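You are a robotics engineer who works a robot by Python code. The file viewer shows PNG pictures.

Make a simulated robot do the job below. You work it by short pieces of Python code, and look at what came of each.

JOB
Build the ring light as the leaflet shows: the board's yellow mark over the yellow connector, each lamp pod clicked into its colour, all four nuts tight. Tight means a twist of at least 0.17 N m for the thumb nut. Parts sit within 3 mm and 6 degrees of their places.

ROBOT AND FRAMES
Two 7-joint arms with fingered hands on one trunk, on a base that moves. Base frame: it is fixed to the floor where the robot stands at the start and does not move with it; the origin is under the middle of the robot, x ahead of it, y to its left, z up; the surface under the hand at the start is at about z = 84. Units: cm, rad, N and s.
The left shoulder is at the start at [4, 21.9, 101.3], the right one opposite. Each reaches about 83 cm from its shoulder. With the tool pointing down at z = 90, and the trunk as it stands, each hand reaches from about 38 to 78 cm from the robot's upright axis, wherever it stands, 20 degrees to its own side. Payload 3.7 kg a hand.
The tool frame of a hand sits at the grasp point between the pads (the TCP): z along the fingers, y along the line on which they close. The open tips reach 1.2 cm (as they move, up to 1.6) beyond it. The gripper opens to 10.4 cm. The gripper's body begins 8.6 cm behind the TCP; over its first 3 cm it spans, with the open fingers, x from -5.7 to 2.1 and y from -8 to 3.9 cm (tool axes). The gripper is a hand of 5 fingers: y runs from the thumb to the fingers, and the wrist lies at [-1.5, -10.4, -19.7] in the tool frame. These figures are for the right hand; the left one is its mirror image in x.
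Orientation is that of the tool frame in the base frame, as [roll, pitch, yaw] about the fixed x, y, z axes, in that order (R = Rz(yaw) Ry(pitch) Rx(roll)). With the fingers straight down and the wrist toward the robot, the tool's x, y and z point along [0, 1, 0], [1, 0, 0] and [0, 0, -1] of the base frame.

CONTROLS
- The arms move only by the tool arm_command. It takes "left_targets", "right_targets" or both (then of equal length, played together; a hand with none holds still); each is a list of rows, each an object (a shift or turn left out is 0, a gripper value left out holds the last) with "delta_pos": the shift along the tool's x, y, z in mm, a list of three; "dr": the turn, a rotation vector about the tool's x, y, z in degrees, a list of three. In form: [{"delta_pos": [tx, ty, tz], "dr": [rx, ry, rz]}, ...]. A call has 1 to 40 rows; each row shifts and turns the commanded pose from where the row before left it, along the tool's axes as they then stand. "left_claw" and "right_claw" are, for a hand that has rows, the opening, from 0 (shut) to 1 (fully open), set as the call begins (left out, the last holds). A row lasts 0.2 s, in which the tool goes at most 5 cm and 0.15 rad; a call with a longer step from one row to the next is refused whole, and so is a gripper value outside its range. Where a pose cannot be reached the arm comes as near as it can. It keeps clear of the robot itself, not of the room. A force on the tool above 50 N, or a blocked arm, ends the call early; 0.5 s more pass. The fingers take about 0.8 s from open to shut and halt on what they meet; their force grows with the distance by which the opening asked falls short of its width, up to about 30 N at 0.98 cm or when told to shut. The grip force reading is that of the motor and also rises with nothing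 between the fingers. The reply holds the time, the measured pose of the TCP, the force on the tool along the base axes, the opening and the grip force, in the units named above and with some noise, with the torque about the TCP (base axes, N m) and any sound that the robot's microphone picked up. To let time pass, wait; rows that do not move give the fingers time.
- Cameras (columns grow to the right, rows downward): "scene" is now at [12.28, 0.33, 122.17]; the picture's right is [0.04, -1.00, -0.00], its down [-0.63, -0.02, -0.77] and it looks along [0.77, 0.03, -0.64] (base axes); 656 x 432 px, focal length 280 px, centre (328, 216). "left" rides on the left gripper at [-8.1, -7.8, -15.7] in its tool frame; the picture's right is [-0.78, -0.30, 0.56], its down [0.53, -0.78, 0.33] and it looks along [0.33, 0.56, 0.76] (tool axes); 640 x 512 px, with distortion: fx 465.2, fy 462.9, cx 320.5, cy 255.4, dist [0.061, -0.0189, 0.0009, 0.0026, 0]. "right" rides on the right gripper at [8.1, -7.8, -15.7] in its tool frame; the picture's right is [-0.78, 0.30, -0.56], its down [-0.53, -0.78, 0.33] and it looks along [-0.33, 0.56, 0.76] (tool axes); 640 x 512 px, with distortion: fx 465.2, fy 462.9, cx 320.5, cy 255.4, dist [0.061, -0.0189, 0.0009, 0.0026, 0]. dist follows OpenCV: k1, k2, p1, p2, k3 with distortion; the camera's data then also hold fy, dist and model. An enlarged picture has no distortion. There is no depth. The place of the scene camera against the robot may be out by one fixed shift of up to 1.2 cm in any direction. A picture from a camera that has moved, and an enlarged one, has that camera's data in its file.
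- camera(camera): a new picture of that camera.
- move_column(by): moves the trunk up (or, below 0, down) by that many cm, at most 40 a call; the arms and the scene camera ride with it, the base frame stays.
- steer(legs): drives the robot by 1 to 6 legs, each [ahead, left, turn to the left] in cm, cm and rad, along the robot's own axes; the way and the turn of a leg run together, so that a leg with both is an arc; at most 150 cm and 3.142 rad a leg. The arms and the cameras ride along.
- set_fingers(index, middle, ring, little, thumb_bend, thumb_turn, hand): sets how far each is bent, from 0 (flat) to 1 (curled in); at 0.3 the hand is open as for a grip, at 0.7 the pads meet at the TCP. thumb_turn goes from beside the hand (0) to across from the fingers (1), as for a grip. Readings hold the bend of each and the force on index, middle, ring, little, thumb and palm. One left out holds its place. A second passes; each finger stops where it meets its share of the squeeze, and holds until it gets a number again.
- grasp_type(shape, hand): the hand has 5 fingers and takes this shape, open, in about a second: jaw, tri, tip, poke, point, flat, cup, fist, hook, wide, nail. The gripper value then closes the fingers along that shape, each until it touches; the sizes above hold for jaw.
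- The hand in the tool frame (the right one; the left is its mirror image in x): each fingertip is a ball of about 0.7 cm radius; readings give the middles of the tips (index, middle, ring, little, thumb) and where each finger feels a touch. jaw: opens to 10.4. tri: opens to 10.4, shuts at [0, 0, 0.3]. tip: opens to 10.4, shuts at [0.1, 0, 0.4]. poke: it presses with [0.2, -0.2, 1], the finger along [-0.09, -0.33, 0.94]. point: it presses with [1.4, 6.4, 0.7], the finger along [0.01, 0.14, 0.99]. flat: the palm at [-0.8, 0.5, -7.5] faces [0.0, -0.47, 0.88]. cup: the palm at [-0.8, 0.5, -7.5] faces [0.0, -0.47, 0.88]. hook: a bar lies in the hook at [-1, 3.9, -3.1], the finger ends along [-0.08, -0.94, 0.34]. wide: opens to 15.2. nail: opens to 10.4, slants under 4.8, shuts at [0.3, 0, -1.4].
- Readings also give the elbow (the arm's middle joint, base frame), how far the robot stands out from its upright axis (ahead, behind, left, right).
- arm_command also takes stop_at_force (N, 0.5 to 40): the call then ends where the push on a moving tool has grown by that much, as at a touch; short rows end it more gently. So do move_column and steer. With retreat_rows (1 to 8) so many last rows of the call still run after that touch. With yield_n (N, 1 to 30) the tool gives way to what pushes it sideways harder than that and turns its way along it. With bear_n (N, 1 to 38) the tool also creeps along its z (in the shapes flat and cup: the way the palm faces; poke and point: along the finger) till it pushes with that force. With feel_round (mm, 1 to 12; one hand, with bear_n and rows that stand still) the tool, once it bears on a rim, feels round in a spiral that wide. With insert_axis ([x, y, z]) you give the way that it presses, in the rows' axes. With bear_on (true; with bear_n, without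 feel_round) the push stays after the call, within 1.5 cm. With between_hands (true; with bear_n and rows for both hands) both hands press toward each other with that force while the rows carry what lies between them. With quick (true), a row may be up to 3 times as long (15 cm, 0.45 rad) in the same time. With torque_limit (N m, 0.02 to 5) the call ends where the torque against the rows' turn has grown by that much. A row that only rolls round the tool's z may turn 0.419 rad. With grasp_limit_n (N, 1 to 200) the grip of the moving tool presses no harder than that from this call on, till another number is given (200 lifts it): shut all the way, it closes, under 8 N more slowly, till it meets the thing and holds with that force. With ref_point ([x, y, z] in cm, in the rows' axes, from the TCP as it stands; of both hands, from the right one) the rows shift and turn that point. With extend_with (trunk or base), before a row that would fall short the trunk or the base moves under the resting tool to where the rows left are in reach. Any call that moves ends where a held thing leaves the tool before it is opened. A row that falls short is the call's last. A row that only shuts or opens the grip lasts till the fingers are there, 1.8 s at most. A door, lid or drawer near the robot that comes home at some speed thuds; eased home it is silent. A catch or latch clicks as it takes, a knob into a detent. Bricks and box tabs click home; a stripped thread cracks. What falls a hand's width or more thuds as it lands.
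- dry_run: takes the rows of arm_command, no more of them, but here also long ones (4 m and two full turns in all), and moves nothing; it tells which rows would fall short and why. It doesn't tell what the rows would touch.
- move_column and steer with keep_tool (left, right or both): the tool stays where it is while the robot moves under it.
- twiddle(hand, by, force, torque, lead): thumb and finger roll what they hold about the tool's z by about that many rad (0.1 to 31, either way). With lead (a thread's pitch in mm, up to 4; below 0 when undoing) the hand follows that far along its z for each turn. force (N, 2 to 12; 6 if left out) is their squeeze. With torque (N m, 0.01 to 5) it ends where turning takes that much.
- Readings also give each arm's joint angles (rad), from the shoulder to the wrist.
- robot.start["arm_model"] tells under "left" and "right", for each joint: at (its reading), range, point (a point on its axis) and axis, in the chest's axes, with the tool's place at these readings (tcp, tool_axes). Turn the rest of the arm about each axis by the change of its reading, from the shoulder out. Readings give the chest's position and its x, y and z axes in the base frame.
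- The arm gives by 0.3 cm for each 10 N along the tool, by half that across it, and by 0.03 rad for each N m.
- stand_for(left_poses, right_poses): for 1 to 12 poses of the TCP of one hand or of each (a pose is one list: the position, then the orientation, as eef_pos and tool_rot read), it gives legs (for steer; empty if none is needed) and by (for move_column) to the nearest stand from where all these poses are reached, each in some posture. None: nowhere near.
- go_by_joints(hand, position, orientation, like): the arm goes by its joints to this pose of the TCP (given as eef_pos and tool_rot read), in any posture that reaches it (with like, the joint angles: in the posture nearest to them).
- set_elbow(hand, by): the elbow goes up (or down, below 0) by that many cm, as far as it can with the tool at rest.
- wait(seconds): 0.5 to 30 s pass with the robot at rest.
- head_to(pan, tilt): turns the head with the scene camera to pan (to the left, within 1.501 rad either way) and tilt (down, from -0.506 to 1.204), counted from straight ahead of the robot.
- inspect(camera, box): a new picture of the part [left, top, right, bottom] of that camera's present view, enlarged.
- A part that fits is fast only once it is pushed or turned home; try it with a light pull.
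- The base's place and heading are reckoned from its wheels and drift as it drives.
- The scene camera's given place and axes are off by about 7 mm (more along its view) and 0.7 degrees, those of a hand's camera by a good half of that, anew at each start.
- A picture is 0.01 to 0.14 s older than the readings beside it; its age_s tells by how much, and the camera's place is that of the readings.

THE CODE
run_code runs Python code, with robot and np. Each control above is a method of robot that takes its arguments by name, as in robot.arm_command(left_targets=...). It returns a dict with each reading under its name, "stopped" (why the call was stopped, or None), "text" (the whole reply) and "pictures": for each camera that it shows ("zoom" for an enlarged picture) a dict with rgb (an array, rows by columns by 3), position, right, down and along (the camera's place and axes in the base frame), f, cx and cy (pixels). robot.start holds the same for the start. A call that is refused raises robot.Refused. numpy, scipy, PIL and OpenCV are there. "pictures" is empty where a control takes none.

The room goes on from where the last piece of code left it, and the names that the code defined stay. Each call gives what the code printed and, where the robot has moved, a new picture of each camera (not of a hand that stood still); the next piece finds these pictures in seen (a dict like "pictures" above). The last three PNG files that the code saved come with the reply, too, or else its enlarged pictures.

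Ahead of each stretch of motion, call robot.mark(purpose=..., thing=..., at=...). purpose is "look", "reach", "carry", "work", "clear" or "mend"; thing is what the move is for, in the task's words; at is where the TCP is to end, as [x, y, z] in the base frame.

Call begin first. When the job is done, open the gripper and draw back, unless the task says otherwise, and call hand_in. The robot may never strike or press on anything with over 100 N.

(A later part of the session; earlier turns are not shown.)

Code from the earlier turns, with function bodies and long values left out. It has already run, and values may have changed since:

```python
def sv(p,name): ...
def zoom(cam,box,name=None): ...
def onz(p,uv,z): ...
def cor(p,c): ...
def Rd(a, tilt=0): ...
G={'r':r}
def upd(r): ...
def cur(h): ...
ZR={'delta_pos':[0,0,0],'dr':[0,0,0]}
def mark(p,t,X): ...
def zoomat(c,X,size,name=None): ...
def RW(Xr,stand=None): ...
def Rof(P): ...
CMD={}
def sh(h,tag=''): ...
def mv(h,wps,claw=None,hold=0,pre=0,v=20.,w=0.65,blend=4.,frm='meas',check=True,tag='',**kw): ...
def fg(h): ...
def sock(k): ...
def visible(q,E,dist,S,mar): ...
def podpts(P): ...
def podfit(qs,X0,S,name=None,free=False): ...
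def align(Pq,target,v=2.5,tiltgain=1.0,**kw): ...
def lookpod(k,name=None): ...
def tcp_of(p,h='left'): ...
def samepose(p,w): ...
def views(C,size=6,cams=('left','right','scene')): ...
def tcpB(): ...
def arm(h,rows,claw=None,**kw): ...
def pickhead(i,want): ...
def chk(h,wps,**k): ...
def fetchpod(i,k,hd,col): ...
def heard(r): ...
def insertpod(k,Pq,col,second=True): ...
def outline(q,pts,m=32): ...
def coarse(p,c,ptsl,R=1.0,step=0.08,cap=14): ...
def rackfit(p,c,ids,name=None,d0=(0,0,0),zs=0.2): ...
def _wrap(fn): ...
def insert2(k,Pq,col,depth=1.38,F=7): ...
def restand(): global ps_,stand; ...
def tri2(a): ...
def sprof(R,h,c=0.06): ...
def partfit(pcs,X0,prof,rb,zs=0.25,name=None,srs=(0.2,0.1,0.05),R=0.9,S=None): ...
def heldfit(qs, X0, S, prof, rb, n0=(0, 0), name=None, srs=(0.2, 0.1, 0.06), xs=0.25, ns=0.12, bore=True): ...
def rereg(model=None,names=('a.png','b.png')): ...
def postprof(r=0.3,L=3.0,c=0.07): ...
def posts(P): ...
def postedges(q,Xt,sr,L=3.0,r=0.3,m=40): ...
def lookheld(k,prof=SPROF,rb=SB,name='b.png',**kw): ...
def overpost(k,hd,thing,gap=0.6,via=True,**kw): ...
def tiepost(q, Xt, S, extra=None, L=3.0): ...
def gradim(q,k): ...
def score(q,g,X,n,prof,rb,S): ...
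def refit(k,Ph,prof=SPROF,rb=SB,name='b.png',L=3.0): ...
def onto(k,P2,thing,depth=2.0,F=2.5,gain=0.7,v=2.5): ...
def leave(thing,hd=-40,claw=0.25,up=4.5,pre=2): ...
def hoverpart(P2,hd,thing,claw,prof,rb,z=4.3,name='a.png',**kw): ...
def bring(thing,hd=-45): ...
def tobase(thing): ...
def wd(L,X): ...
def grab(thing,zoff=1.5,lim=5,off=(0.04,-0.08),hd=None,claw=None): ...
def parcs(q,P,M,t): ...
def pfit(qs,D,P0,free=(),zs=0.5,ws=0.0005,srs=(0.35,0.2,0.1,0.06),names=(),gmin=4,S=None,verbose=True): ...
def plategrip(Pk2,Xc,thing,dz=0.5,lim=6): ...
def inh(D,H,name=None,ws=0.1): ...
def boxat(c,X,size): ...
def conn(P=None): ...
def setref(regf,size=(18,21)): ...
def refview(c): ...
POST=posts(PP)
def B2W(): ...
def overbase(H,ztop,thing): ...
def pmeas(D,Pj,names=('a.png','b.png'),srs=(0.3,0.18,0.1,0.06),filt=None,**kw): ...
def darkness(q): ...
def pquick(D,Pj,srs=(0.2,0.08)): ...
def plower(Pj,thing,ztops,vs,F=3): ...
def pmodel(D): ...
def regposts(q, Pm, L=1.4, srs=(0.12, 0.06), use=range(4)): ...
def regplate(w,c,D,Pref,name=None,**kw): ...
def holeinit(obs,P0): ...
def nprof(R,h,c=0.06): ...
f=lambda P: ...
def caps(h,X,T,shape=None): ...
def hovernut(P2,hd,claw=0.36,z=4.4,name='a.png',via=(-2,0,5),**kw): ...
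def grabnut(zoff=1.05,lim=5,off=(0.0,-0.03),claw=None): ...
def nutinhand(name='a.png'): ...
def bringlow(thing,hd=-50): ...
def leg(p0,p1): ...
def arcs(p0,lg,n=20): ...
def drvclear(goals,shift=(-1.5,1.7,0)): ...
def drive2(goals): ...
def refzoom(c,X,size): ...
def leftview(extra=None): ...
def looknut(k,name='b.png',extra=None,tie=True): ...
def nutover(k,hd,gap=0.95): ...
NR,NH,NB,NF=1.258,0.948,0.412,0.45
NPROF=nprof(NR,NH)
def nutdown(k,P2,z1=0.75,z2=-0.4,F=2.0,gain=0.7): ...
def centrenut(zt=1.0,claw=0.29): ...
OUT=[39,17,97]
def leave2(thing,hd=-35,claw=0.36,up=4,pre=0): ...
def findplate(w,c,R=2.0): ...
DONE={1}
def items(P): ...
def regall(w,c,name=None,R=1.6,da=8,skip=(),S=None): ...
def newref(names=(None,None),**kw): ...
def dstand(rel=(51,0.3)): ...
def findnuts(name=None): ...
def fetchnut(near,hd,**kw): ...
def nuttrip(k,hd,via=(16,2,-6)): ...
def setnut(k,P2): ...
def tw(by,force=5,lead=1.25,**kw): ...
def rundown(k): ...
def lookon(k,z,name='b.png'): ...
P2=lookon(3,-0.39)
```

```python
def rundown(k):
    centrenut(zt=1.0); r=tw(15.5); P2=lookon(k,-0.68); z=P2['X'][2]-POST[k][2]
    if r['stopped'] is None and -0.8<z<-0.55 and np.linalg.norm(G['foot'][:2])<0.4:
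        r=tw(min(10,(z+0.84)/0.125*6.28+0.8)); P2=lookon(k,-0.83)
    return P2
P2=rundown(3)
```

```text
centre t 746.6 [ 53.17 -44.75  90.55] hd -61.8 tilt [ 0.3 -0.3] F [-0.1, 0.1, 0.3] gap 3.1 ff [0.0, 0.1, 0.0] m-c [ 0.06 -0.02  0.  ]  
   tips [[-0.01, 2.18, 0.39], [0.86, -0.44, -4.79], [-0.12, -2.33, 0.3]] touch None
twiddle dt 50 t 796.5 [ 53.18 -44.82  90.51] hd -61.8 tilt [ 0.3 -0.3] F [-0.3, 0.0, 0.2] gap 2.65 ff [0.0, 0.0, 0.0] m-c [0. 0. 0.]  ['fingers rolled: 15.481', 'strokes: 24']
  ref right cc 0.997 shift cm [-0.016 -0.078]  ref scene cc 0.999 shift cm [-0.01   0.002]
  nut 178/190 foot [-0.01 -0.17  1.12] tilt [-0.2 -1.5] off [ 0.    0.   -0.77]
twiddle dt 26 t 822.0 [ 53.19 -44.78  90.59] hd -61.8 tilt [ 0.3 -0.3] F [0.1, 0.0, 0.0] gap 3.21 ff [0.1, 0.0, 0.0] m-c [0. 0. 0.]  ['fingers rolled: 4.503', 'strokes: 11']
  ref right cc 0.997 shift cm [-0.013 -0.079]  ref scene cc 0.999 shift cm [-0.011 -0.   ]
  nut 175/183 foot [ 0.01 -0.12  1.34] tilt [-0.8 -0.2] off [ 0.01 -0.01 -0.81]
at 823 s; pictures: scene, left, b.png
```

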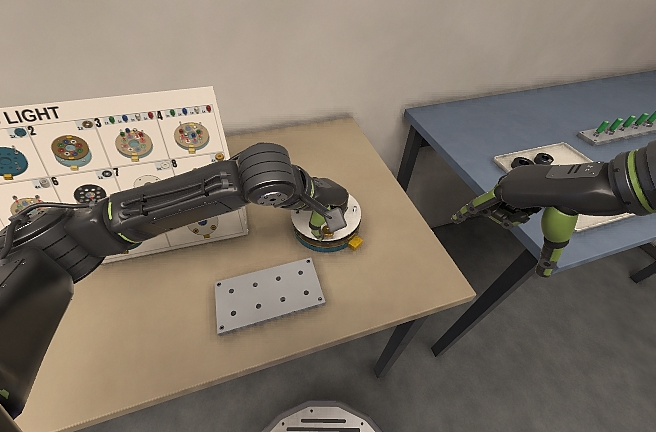

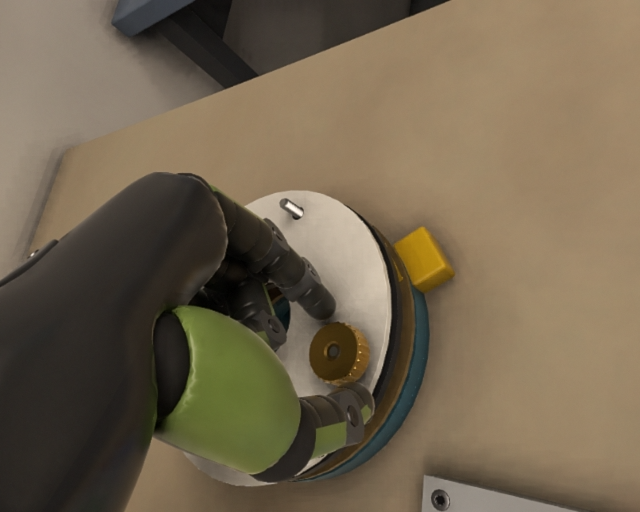

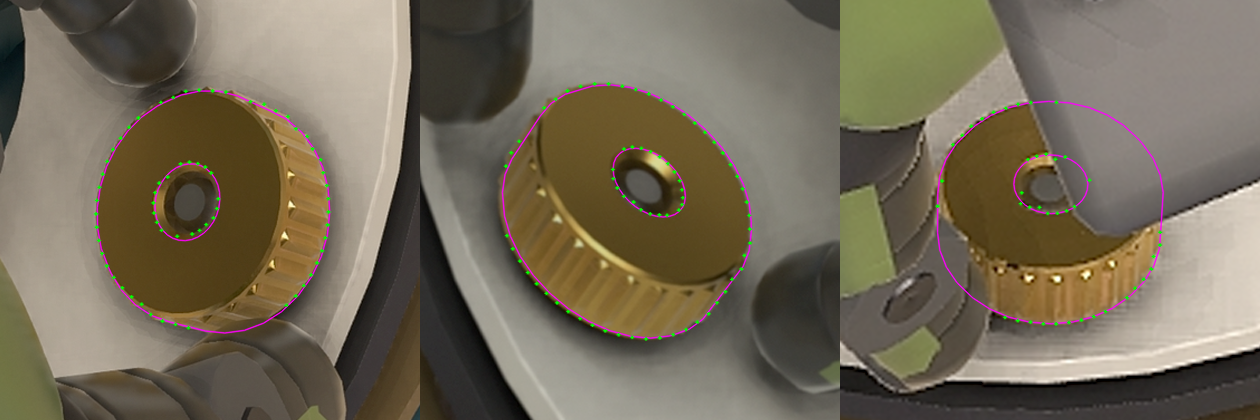

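```python
DONE.add(3); ZN=-0.82
leave2('thumb nut',hd=-40,claw=0.36)
Tst=(24,17,0); print(drvclear([(15,6,-6),Tst]))
mark('reach','thumb nut',RW(OUT,Tst)); drive2([(15,6,-6),Tst])
Xs=fetchnut(np.array([88.0,42.2]),-25)
```

```text
up t 825.6 [ 53.83 -26.17  97.19] hd -60.7 tilt [-0.1 -0.2] F [-0.6, -0.1, 0.4] gap 3.51 ff [0.0, 0.0, 0.0] m-c [0.02 0.21 0.13]  
[6.7 9.6]
drive [23.79, 16.55, 0.001] dt 3.7 None
nut [95.4 29.9 85.2] 1395
nut [88.5 41.3 85.2] 646
[43.9 32.2 21.  24.6]
hover t 832.3 [88.61 41.   88.73] hd -25.3 tilt [-0.   0.1] F [-0.1, 0.4, -0.6] gap 3.51 ff [0.0, 0.0, 0.0] m-c [ 0.09 -0.23 -0.01]  
   tips [[0.03, 2.59, 0.42], [0.79, -0.28, -4.79], [-0.02, -2.64, 0.34]] touch None
part [87.79 41.7  84.97] sd [0.03 0.01 0.05] inl 53/56
rel [-0.68  0.71 -3.87] head bottom in cmd z 84.88
at 832 s; pictures: scene, right, left, c.png, a.png
```

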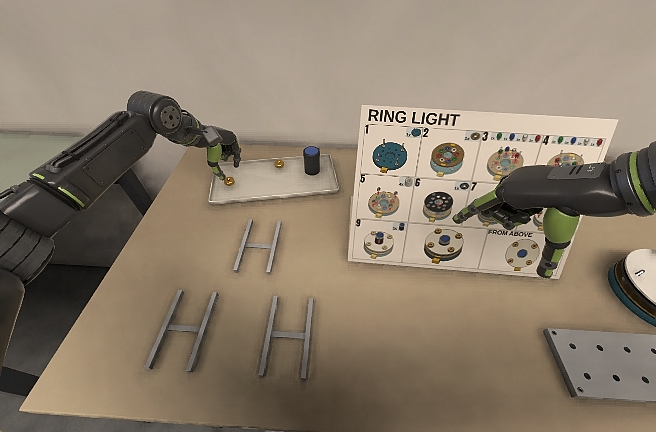

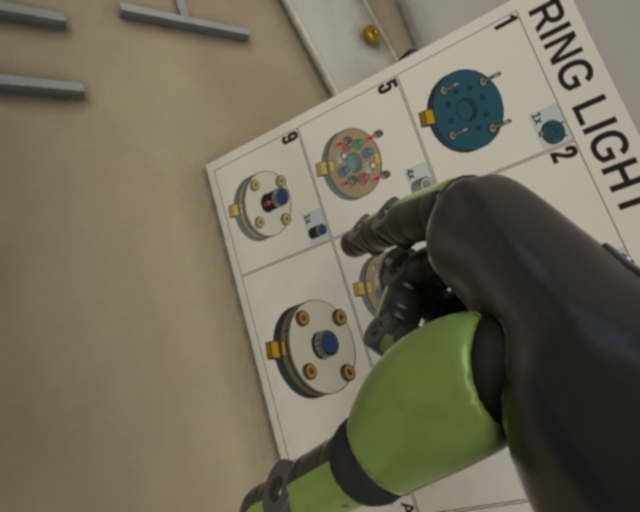

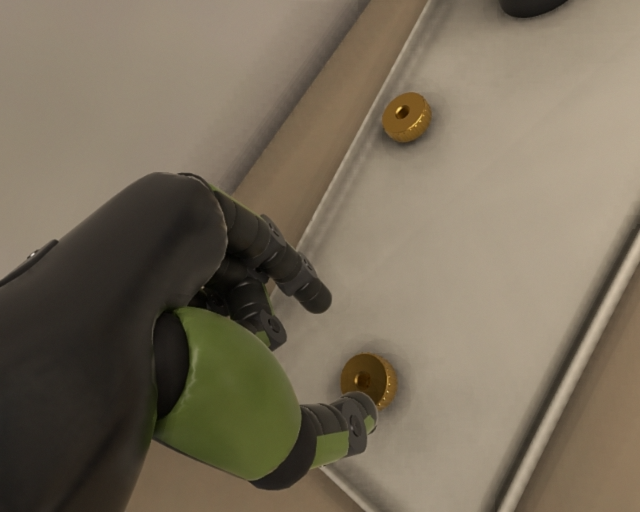

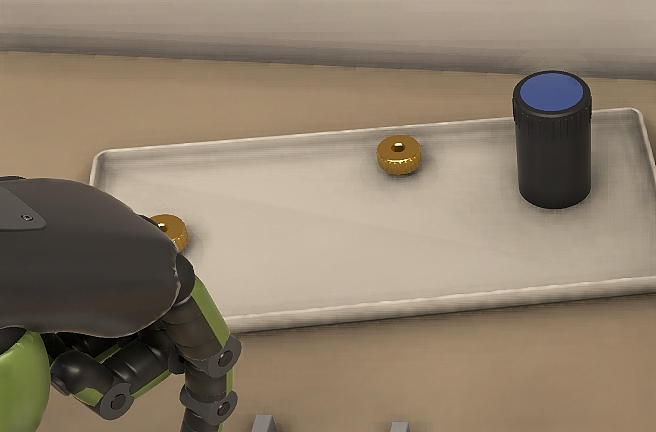

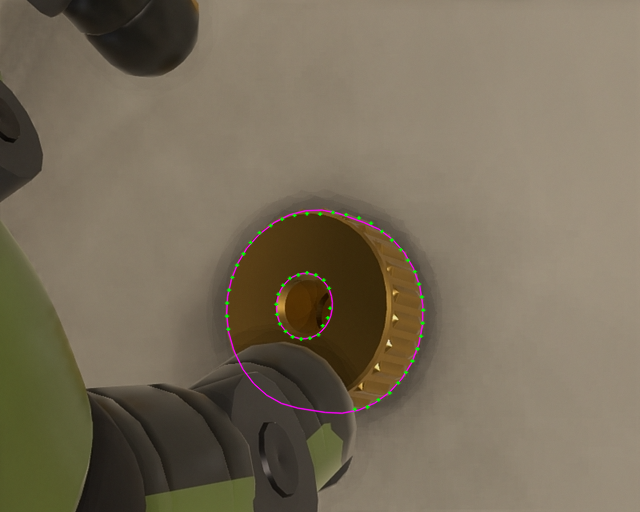

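```python
def fixz(zc=84.79,wt=0.7):
    q=cor(G['p'],'left'); d=G['rel']+G['Xc']-q['position']; dz=(zc-(CMD['left'][0][2]+G['rel'][2]))*wt; G['rel']=G['rel']+d*dz/d[2]
fixz(); P2=nuttrip(0,-66,via=(15,4,-6))
```

```text
down t 833.5 [87.73 41.86 85.88] hd -25.3 tilt [-0.   0.2] F [-0.1, 0.6, -0.4] gap 3.51 ff [0.0, 0.1, 0.1] m-c [-0.13 -0.03  0.06]  
grip t 835.0 [87.73 41.86 85.92] hd -25.3 tilt [0.1 0.1] F [1.2, -0.1, 0.1] gap 1.75 ff [5.6, 0.0, 5.7] m-c [-0.09 -0.02  0.07]  
   tips [[0.01, 1.51, 0.43], [0.8, -0.3, -5.26], [-0.01, -1.96, 0.28]] touch [[0.02, 1.02, 0.35], None, [0.0, -1.37, 0.41]]
carry t 838.9 [62.86 33.42 92.51] hd -49.8 tilt [-0.  -0.3] F [-0.7, 0.0, -0.8] gap 1.77 ff [5.3, 0.0, 5.4] m-c [ 0.07 -0.12  0.01]  
   tips [[0.01, 1.51, 0.43], [0.9, -0.26, -5.65], [-0.01, -1.96, 0.28]] touch [[0.0, 1.0, 0.37], None, [0.04, -1.4, 0.3]]
  in hand [ 0.04 -0.27  0.98] [ 1.7 -1.2] 67/70
[4.3 9.9]
drive [11.89, -28.98, -0.346] dt 3.9 None
  reg scene [ 59.42 -46.39] a -150.94 vs plate [ 0.04 -0.05] inl 134/135
  reg right [ 59.48 -46.26] a -151.06 vs plate [ 0.05 -0.03] inl 126/127
over t 846.6 [ 57.8  -52.26  92.11] hd -66.2 tilt [ 0.1 -0.1] F [-1.4, -0.5, 0.0] gap 1.77 ff [5.3, 0.0, 5.3] m-c [ 0.04  0.01 -0.07]  
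   tips [[0.01, 1.51, 0.43], [0.9, -0.26, -5.65], [-0.01, -1.96, 0.28]] touch [[0.04, 1.02, 0.4], None, [0.0, -1.41, 0.27]]
  ref right cc 0.999 shift cm [-0.027 -0.075]  ref scene cc 0.999 shift cm [-0.106  0.126]
  nut 173/186 t 0.12 foot [ 0.07 -0.29  1.04] tilt [1.4 0.6] off [0.04 0.24 1.07] regL [ 0.01  0.15 -0.04]
at 848 s; pictures: scene, right, left, c.png, a.png, b.png
```

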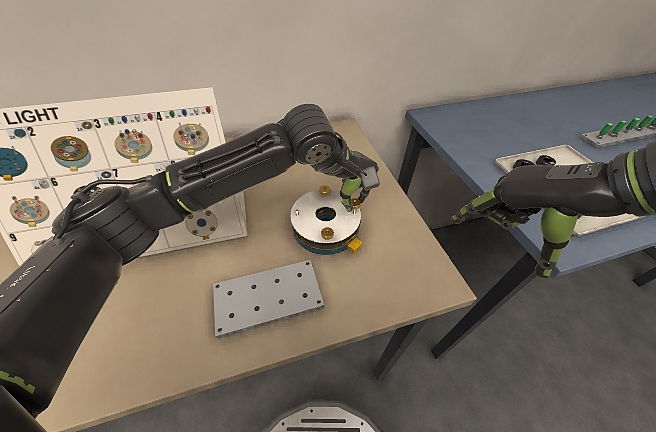

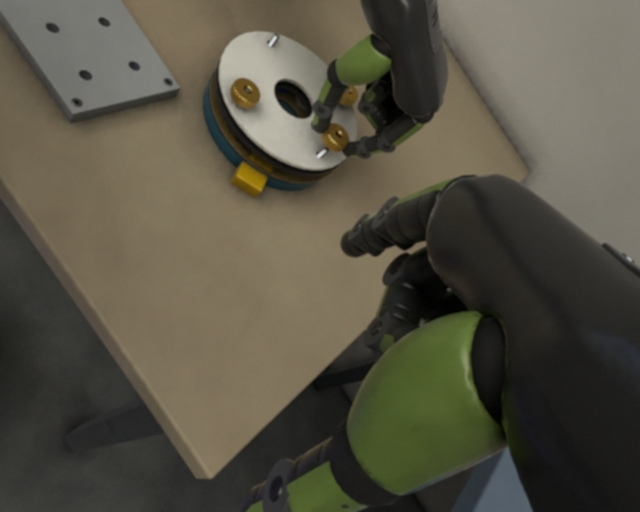

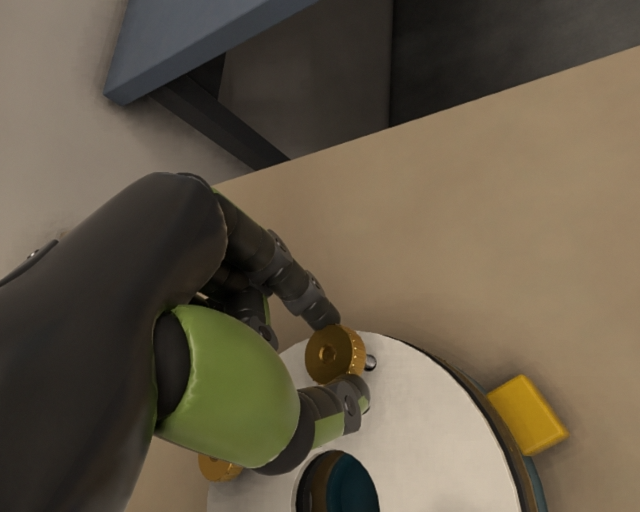

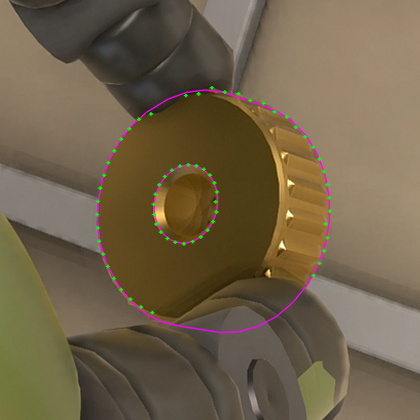

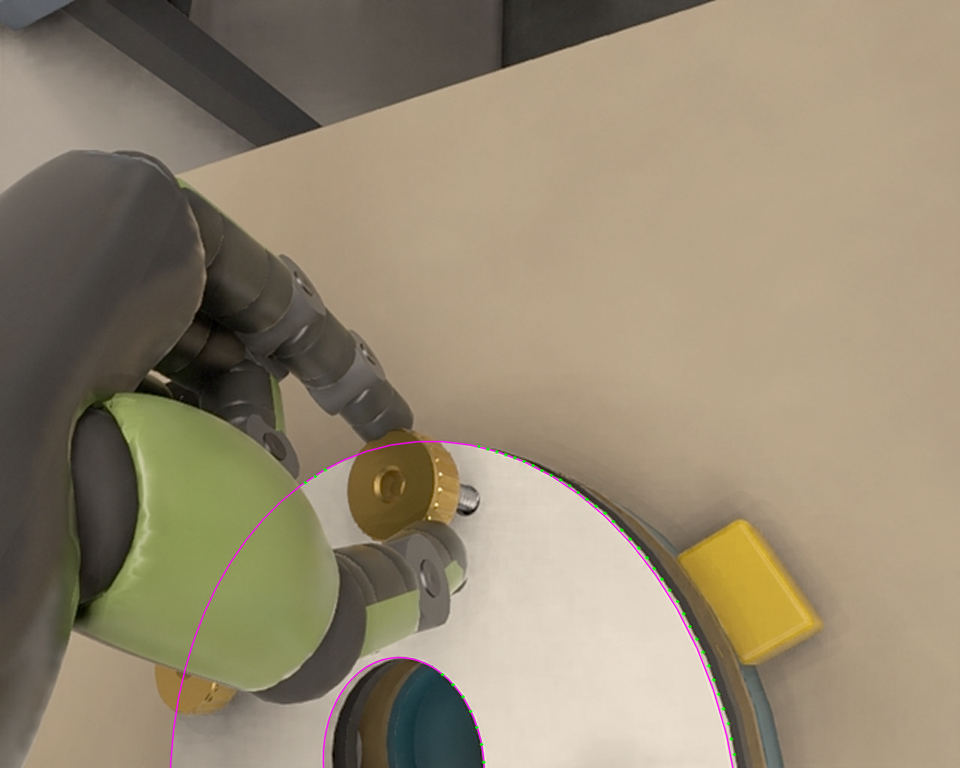

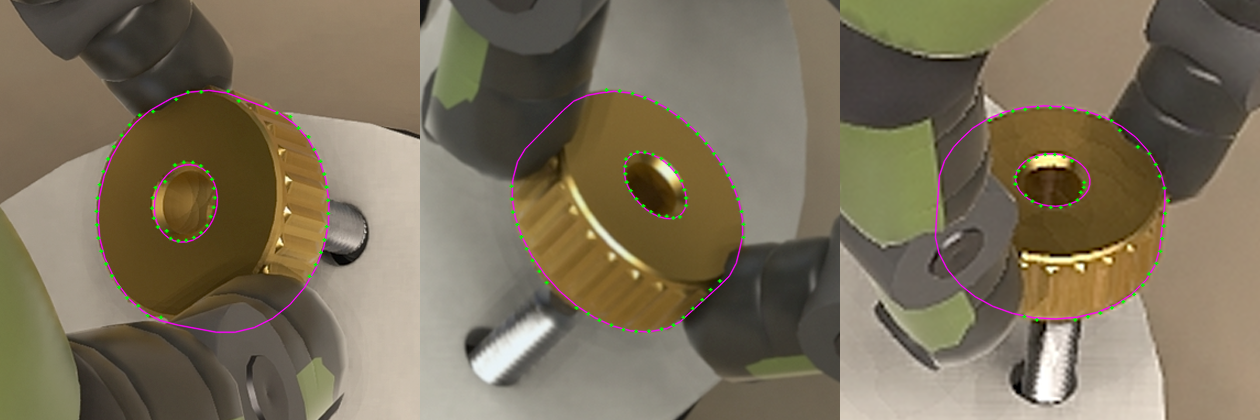

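```python
def setnut(k,P2):
    z0=P2['X'][2]-POST[k][2]; zc=CMD['left'][0][2]
    r=nutdown(k,P2,z2=-0.44,F=2.6); z=z0+CMD['left'][0][2]-zc
    P2=lookon(k,max(z,-0.39),'a.png'); off=P2['X']-POST[k]
    return P2,(np.linalg.norm(off[:2])<0.12 and off[2]<-0.25 and np.abs(P2['n']).max()<0.06)
P2,ok=setnut(0,P2)
if ok:
    centrenut(zt=0.95); r=tw(16.5,lead=1.55); P2=lookon(0,-0.78)
```

```text
onto t 849.8 [ 57.71 -52.41  90.71] hd -65.8 tilt [0.7 0.3] F [0.7, -0.5, -0.5] gap 1.77 ff [5.3, 0.0, 5.3] m-c [-0.01  0.08  0.03]  
   tips [[0.01, 1.51, 0.43], [0.9, -0.26, -5.65], [-0.01, -1.96, 0.28]] touch [[-0.03, 1.05, 0.42], None, [-0.02, -1.43, 0.27]]
  ref right cc 0.998 shift cm [-0.027 -0.07 ]  ref scene cc 0.999 shift cm [-0.109  0.127]
  nut 168/181 foot [ 0.06 -0.3   0.99] tilt [0.8 0.4] off [-0.02  0.01 -0.32]
centre t 851.9 [ 57.76 -52.25  90.71] hd -65.8 tilt [0.  0.1] F [0.2, 0.5, 0.7] gap 3.14 ff [0.0, 0.0, 0.0] m-c [ 0.06 -0.01  0.05]  
   tips [[-0.02, 2.36, 0.43], [0.83, -0.37, -4.68], [0.01, -2.31, 0.31]] touch None
twiddle dt 54 t 905.8 [ 57.66 -52.39  90.23] hd -65.8 tilt [0.  0.1] F [1.0, 0.3, -0.3] gap 3.07 ff [0.0, 0.0, 0.0] m-c [0. 0. 0.]  ['fingers rolled: 16.458', 'strokes: 26']
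  ref right cc 0.999 shift cm [-0.011 -0.067]  ref scene cc 0.999 shift cm [-0.102  0.109]
  nut 200/206 foot [ 0.01 -0.08  1.1 ] tilt [-0.8  0.7] off [ 0.01  0.01 -0.8 ]
at 906 s; pictures: scene, left, a.png, b.png
```

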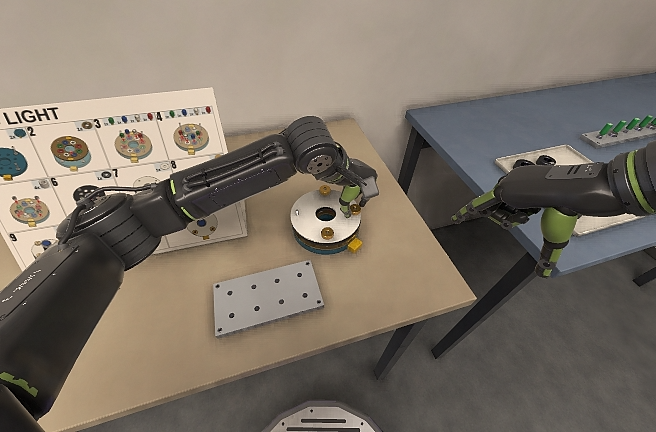

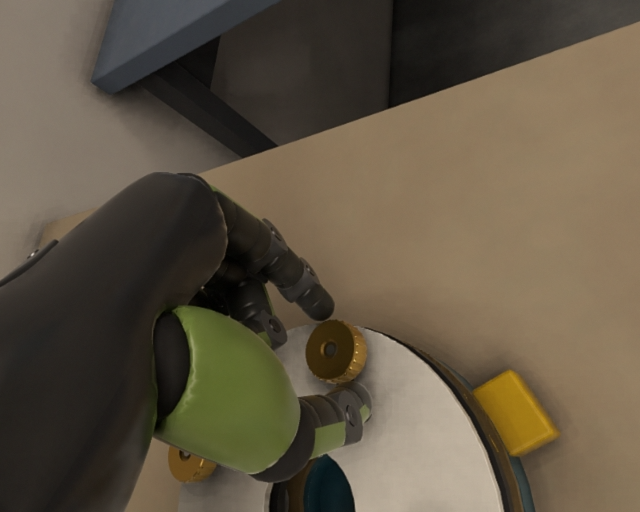

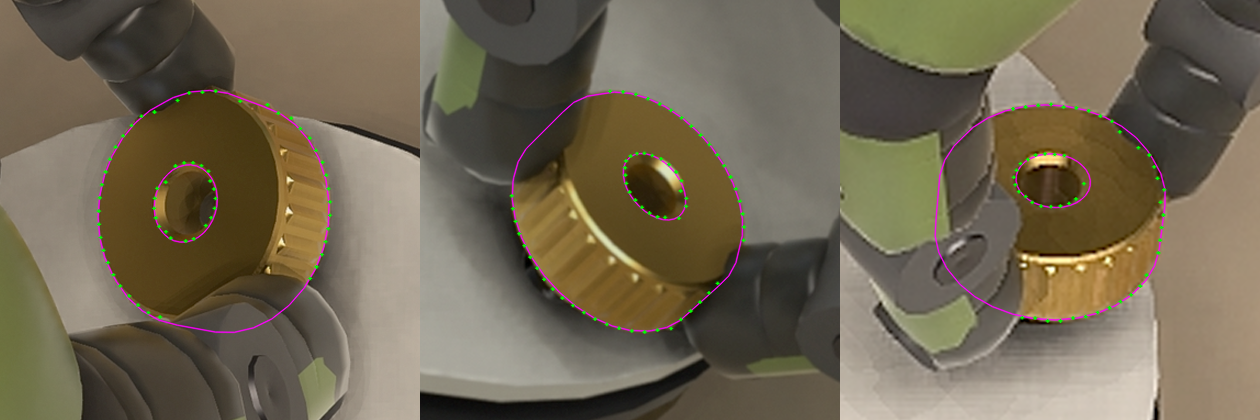

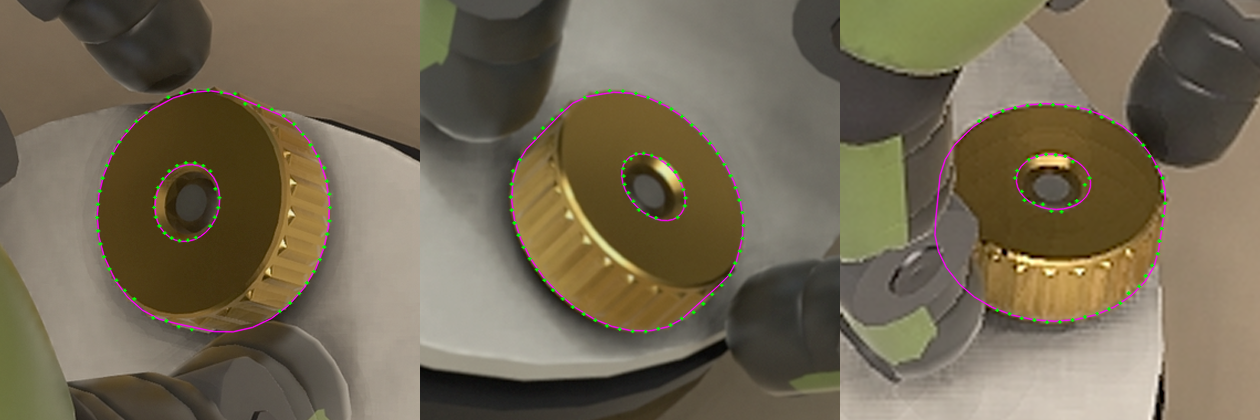

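```python
DONE.add(0)
leave2('thumb nut',hd=-45,claw=0.34)
Tst=(26.5,19,-12); print(drvclear([(17,8,-14),Tst]))
mark('reach','thumb nut',RW(OUT,Tst)); drive2([(17,8,-14),Tst])
Xs=fetchnut(np.array([95.4,29.9]),-68,claw=0.34,via=(-1.5,2,5.5))
```

```text
up t 909.8 [ 54.43 -26.07  96.93] hd -65.2 tilt [ 0.1 -0. ] F [0.6, 0.2, -0.4] gap 3.45 ff [0.0, 0.1, 0.1] m-c [ 0.06  0.1  -0.05]  
[ 5.  11.9]
drive [25.69, 18.15, -0.212] dt 3.9 None
nut [95.4 30.2 85.2] 829
[31.9 25.9 13.5 21.9]
hover t 917.5 [95.35 29.94 88.84] hd -68.1 tilt [0.  0.1] F [-0.6, 0.7, 0.5] gap 3.45 ff [0.0, 0.1, 0.0] m-c [-0.01 -0.19  0.06]  
   tips [[0.03, 2.47, 0.41], [0.85, -0.34, -4.76], [0.1, -2.59, 0.29]] touch None
part [94.93 30.64 85.  ] sd [0.02 0.01 0.05] inl 58/59
rel [-0.31  0.5  -3.95] head bottom in cmd z 84.83
at 918 s; pictures: scene, right, left, c.png, a.png
```

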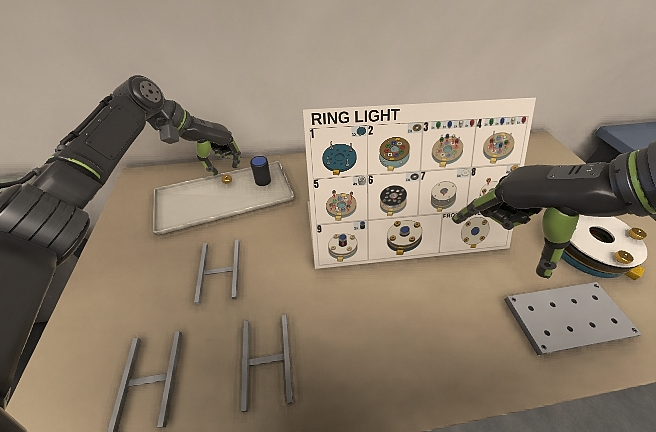

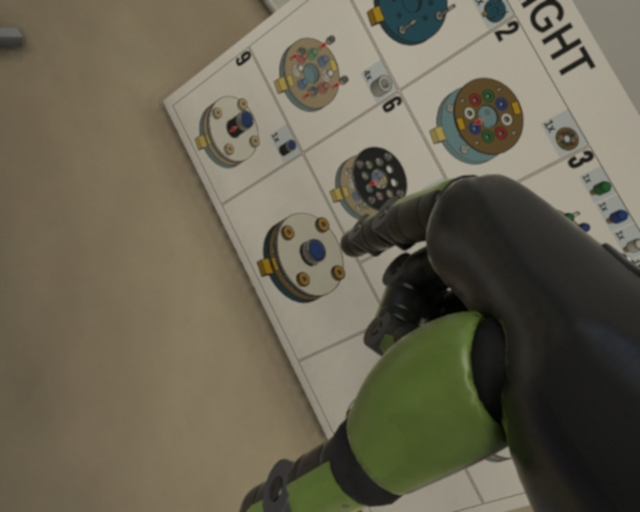

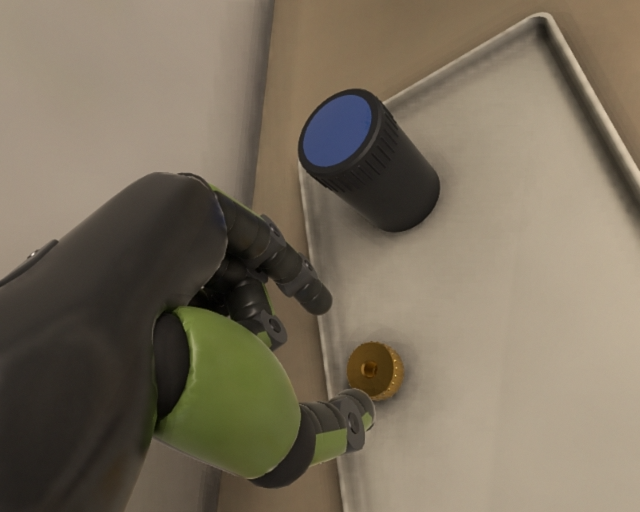

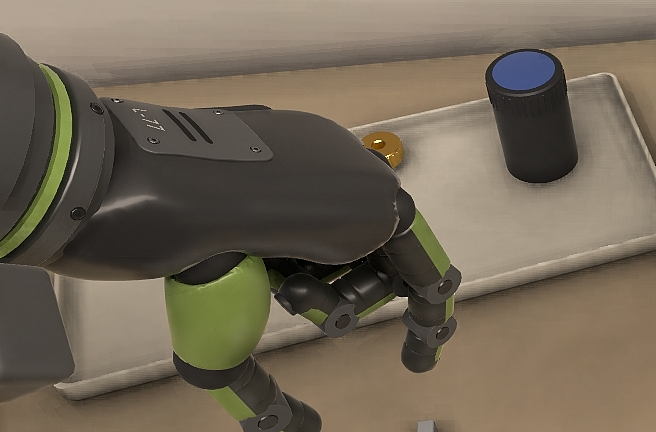

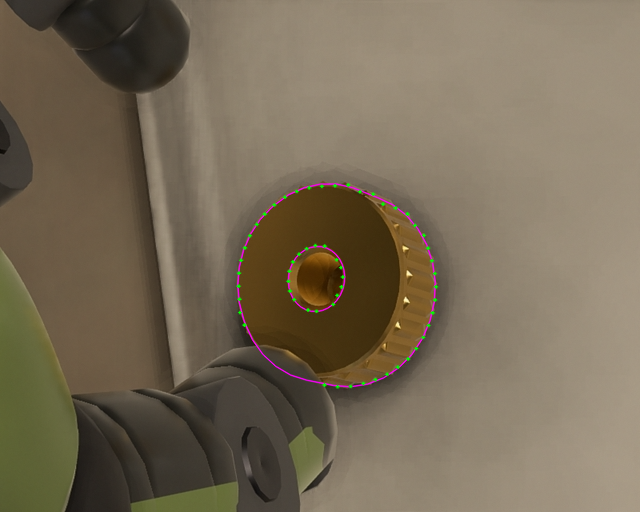

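```python
q=cor(G['p'],'left'); fw=[onz(q,u,Xs[2]+0.55) for u in ((155,110),(186,340))]; T=CMD['left'][1]
dists=[wd(fw,Xs+T@np.array(t))[0] for t in ((0,2.5,0),(0,0,0),(0,-2.6,0))]; print(np.round(dists,2))
pKL=zoom('left',[280,70,470,250]); pKS=zoomat('scene',np.array([93.3,21,87.5]),10); G['knobpics']=(cor(pKL,'left'),cor(pKS,'scene')); sv(pKL,'d.png')
assert min(dists)>0.85
fixz(); P2=nuttrip(2,-66,via=(17,6,-14))
```

```text
[1.81 2.32 2.85]
down t 920.8 [94.91 30.46 85.78] hd -68.1 tilt [0.  0.1] F [-0.5, -0.1, 0.2] gap 3.45 ff [0.1, 0.1, 0.0] m-c [-0.11 -0.07 -0.  ]  
grip t 922.3 [94.91 30.49 85.78] hd -68.1 tilt [-0.   0.2] F [0.7, -0.5, 0.0] gap 2.09 ff [4.7, 0.1, 4.8] m-c [-0.07 -0.03 -0.  ]  
   tips [[-0.03, 1.47, 0.34], [0.83, -0.31, -5.15], [0.01, -1.94, 0.4]] touch [[-0.01, 0.98, 0.41], None, [-0.08, -1.4, 0.33]]
carry t 926.1 [67.19 26.65 92.61] hd -62.2 tilt [-0.2 -0.1] F [0.1, 1.2, -0.4] gap 2.09 ff [4.7, 0.0, 4.7] m-c [-0.14  0.06  0.08]  
   tips [[-0.03, 1.47, 0.34], [0.73, -0.37, -5.69], [0.01, -1.94, 0.4]] touch [[0.05, 1.12, 0.37], None, [0.01, -1.35, 0.3]]
  in hand [ 0.01 -0.22  0.99] [ 1.2 -1.6] 65/69
[ 2.8 12.5]
drive [12.52, -28.22, -0.346] dt 3.8 None
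  reg scene [ 59.63 -46.48] a -150.77 vs plate [ 0.04 -0.04] inl 139/145
  reg right [ 59.84 -46.35] a -150.84 vs plate [ 0.04 -0.03] inl 142/143
over t 933.4 [ 61.47 -40.53  92.3 ] hd -66.2 tilt [0.3 0.1] F [-0.6, 0.9, -0.1] gap 1.78 ff [4.6, 0.0, 4.6] m-c [ 0.01 -0.06  0.07]  
   tips [[0.04, 1.61, 0.4], [0.73, -0.37, -5.69], [0.01, -1.8, 0.28]] touch [[0.0, 1.22, 0.45], None, [-0.11, -1.2, 0.27]]
  ref right cc 0.999 shift cm [-0.028 -0.06 ]  ref scene cc 1.000 shift cm [-0.001  0.035]
  nut 168/186 t 0.12 foot [ 0.04 -0.15  1.12] tilt [ 0.8 -0.7] off [ 0.08 -0.02  1.24] regL [ 0.    0.02 -0.07]
at 934 s; pictures: scene, right, left, c.png, a.png, b.png
```

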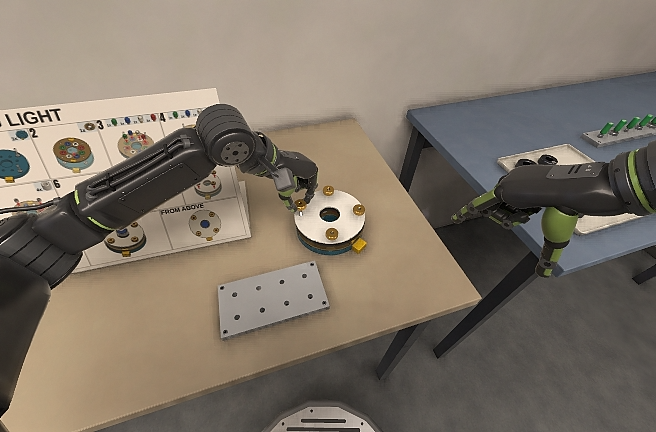

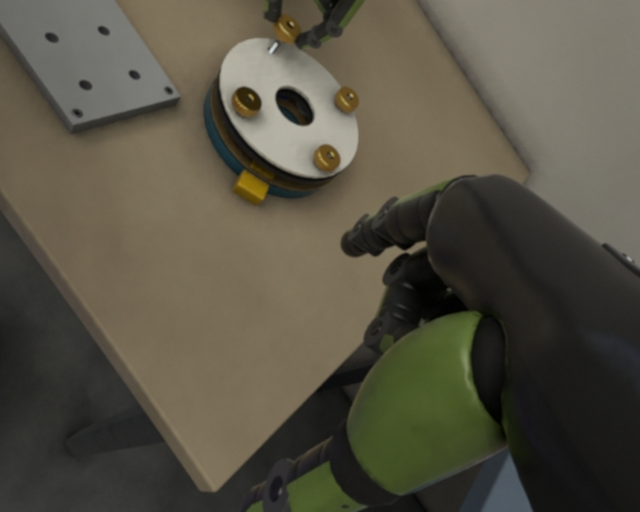

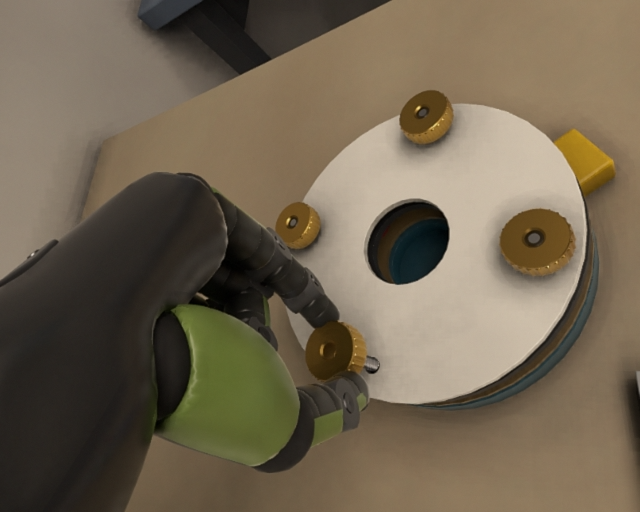

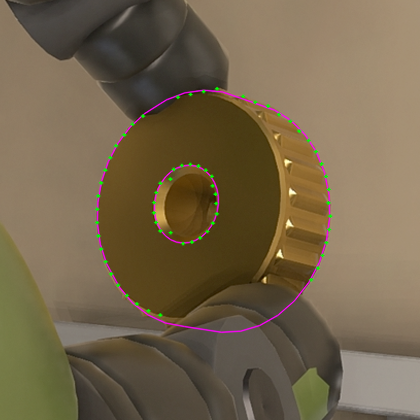

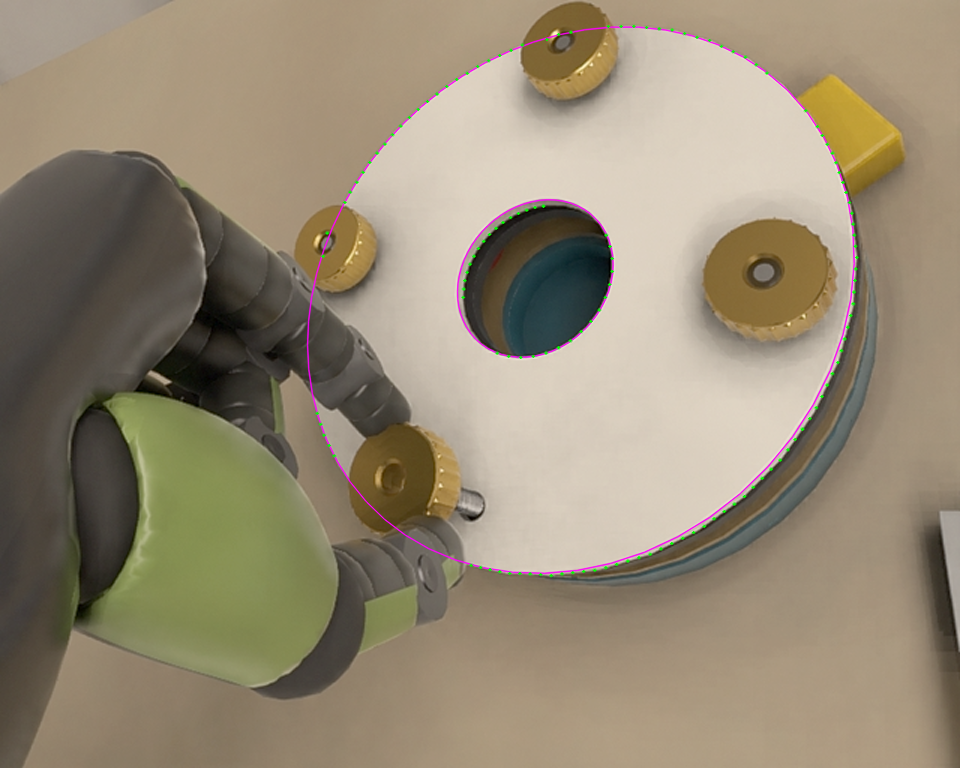

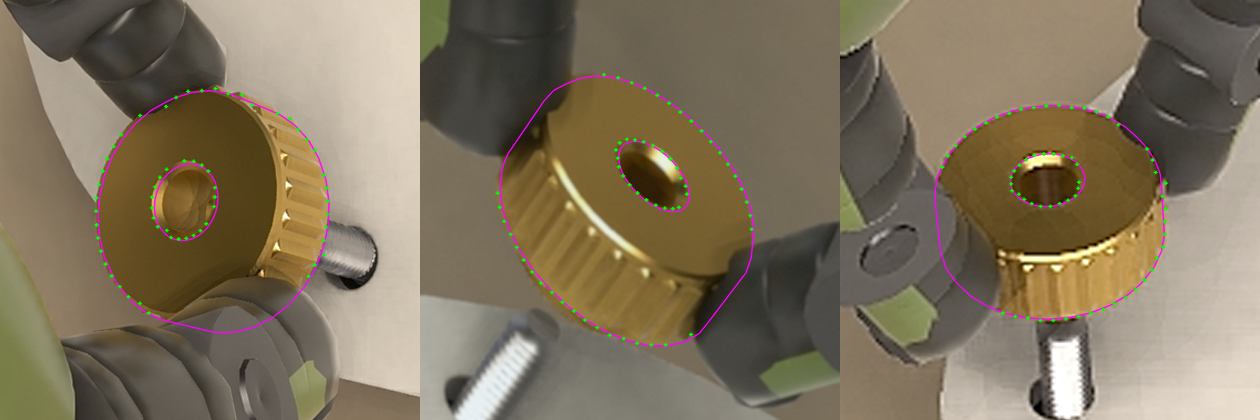

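```python
P2,ok=setnut(2,P2)
if ok:
    centrenut(zt=0.95); r=tw(16.5,lead=1.55); P2=lookon(2,-0.78)
```

```text
onto t 936.4 [ 61.35 -40.52  90.71] hd -66.1 tilt [ 0.5 -0.6] F [0.9, -1.2, 0.8] gap 1.8 ff [5.4, 0.1, 4.4] m-c [-0.01 -0.05  0.11]  
   tips [[0.0, 1.72, 0.48], [0.73, -0.37, -5.69], [0.01, -1.8, 0.28]] touch [[0.08, 1.17, 0.4], None, [0.0, -1.16, 0.28]]
  ref right cc 0.995 shift cm [-0.041 -0.059]  ref scene cc 0.999 shift cm [-0.015  0.034]
  nut 173/181 foot [ 0.07 -0.11  1.03] tilt [-0.7 -0.4] off [ 0.01 -0.01 -0.4 ]
centre t 938.5 [ 61.53 -40.45  90.45] hd -66.2 tilt [ 0.  -0.2] F [0.2, 0.5, 0.3] gap 3.2 ff [0.0, 0.0, 0.0] m-c [ 0.09 -0.05 -0.05]  
   tips [[0.01, 2.34, 0.42], [0.85, -0.34, -4.69], [-0.01, -2.3, 0.35]] touch None
twiddle dt 54 t 992.3 [ 61.59 -40.42  90.13] hd -66.1 tilt [ 0.  -0.2] F [0.5, 1.1, -0.1] gap 2.95 ff [0.0, 0.1, 0.1] m-c [0. 0. 0.]  ['fingers rolled: 16.493', 'strokes: 26']
  ref right cc 0.996 shift cm [-0.036 -0.056]  ref scene cc 0.999 shift cm [-0.013  0.029]
  nut 206/213 foot [-0.01  0.02  0.86] tilt [-1.   0.2] off [ 0.02 -0.03 -0.78]
at 993 s; pictures: scene, left, a.png, b.png
```

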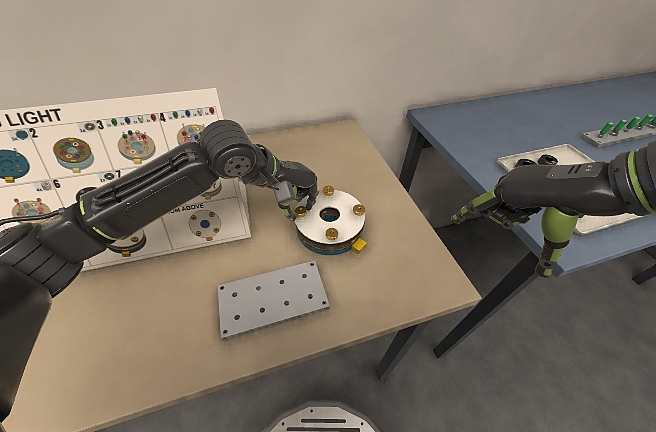

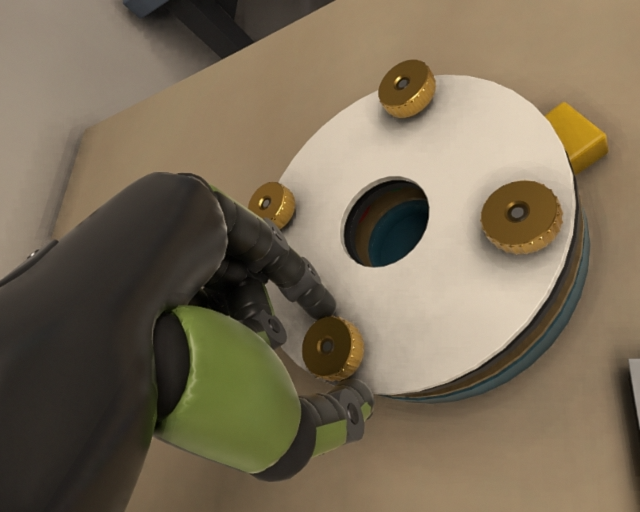

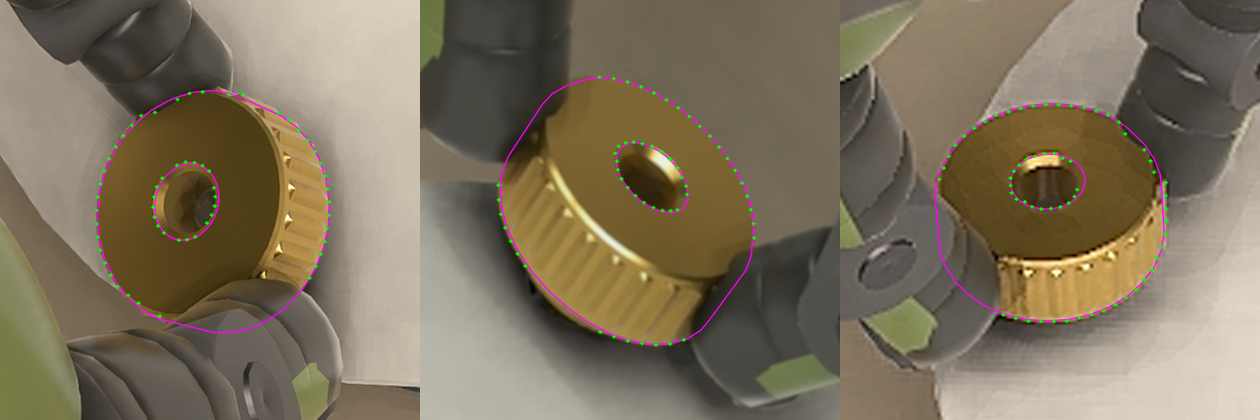

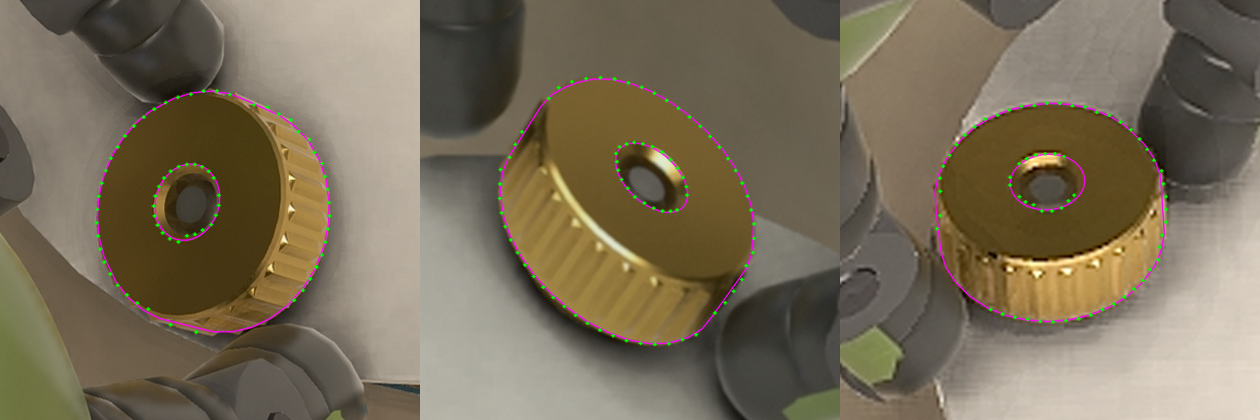

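```python
DONE.add(2)
X,T=CMD['left']; Xn=X+T@G['foot']; T1=Rd(-25)
mark('reach','thumb nut',Xn+[0,0,3.2])
mv('left',[(X+[0,0,1.8],T,6,0.6),(Xn+[0,0,3.2],T1,8)],frm='cmd',tag='up')
r=upd(robot.grasp_type(shape='tri',hand='left')); print(r['left_fingertips'])
X,T=CMD['left']; mark('reach','thumb nut',Xn+[0,0,1.0])
r=arm('left',[ZR]*2,claw=0.36,grasp_limit_n=200)
r=mv('left',[(Xn+[0,0,1.02]-T@[0,-0.08,0],T,4)],frm='cmd',check=False,tag='down'); fg('left')
P2=lookon(2,-0.79); print([l for l in G['r']['text'].split('\n') if 'allow' in l]); print(robot.camera(camera='scene')['text'][:300])
```

```text
up t 995.0 [ 61.41 -40.36  92.37] hd -24.9 tilt [-0.2  0.3] F [0.0, 0.6, 0.7] gap 2.94 ff [0.0, 0.0, 0.0] m-c [-0.12  0.06 -0.07]  
[[-0.79, 5.74, 0.29], [0.95, 5.39, 0.4], [2.47, -0.75, -5.51], [3.72, -0.82, -6.24], [-0.01, -5.81, 0.21]]
down t 999.1 [ 61.72 -40.46  90.39] hd -25.0 tilt [ 0.1 -0.2] F [-0.8, -0.3, -0.1] gap 3.78 ff [0.0, 0.0, 0.0] m-c [0.04 0.01 0.07]  
   tips [[-0.89, 2.6, 0.46], [0.91, 2.59, 0.42], [-0.04, -2.6, 0.28]] touch None
  ref right cc 0.998 shift cm [-0.039 -0.063]  ref scene cc 0.997 shift cm [-0.033 -0.015]
  nut 168/171 foot [-0.09 -0.2   1.04] tilt [-0.8 -0.2] off [ 0.03 -0.02 -0.79]
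["left joints allow a turn about the tool's z of: [3.665, -2.094]"]
taken
at 1001 s; pictures: scene, left, b.png
```

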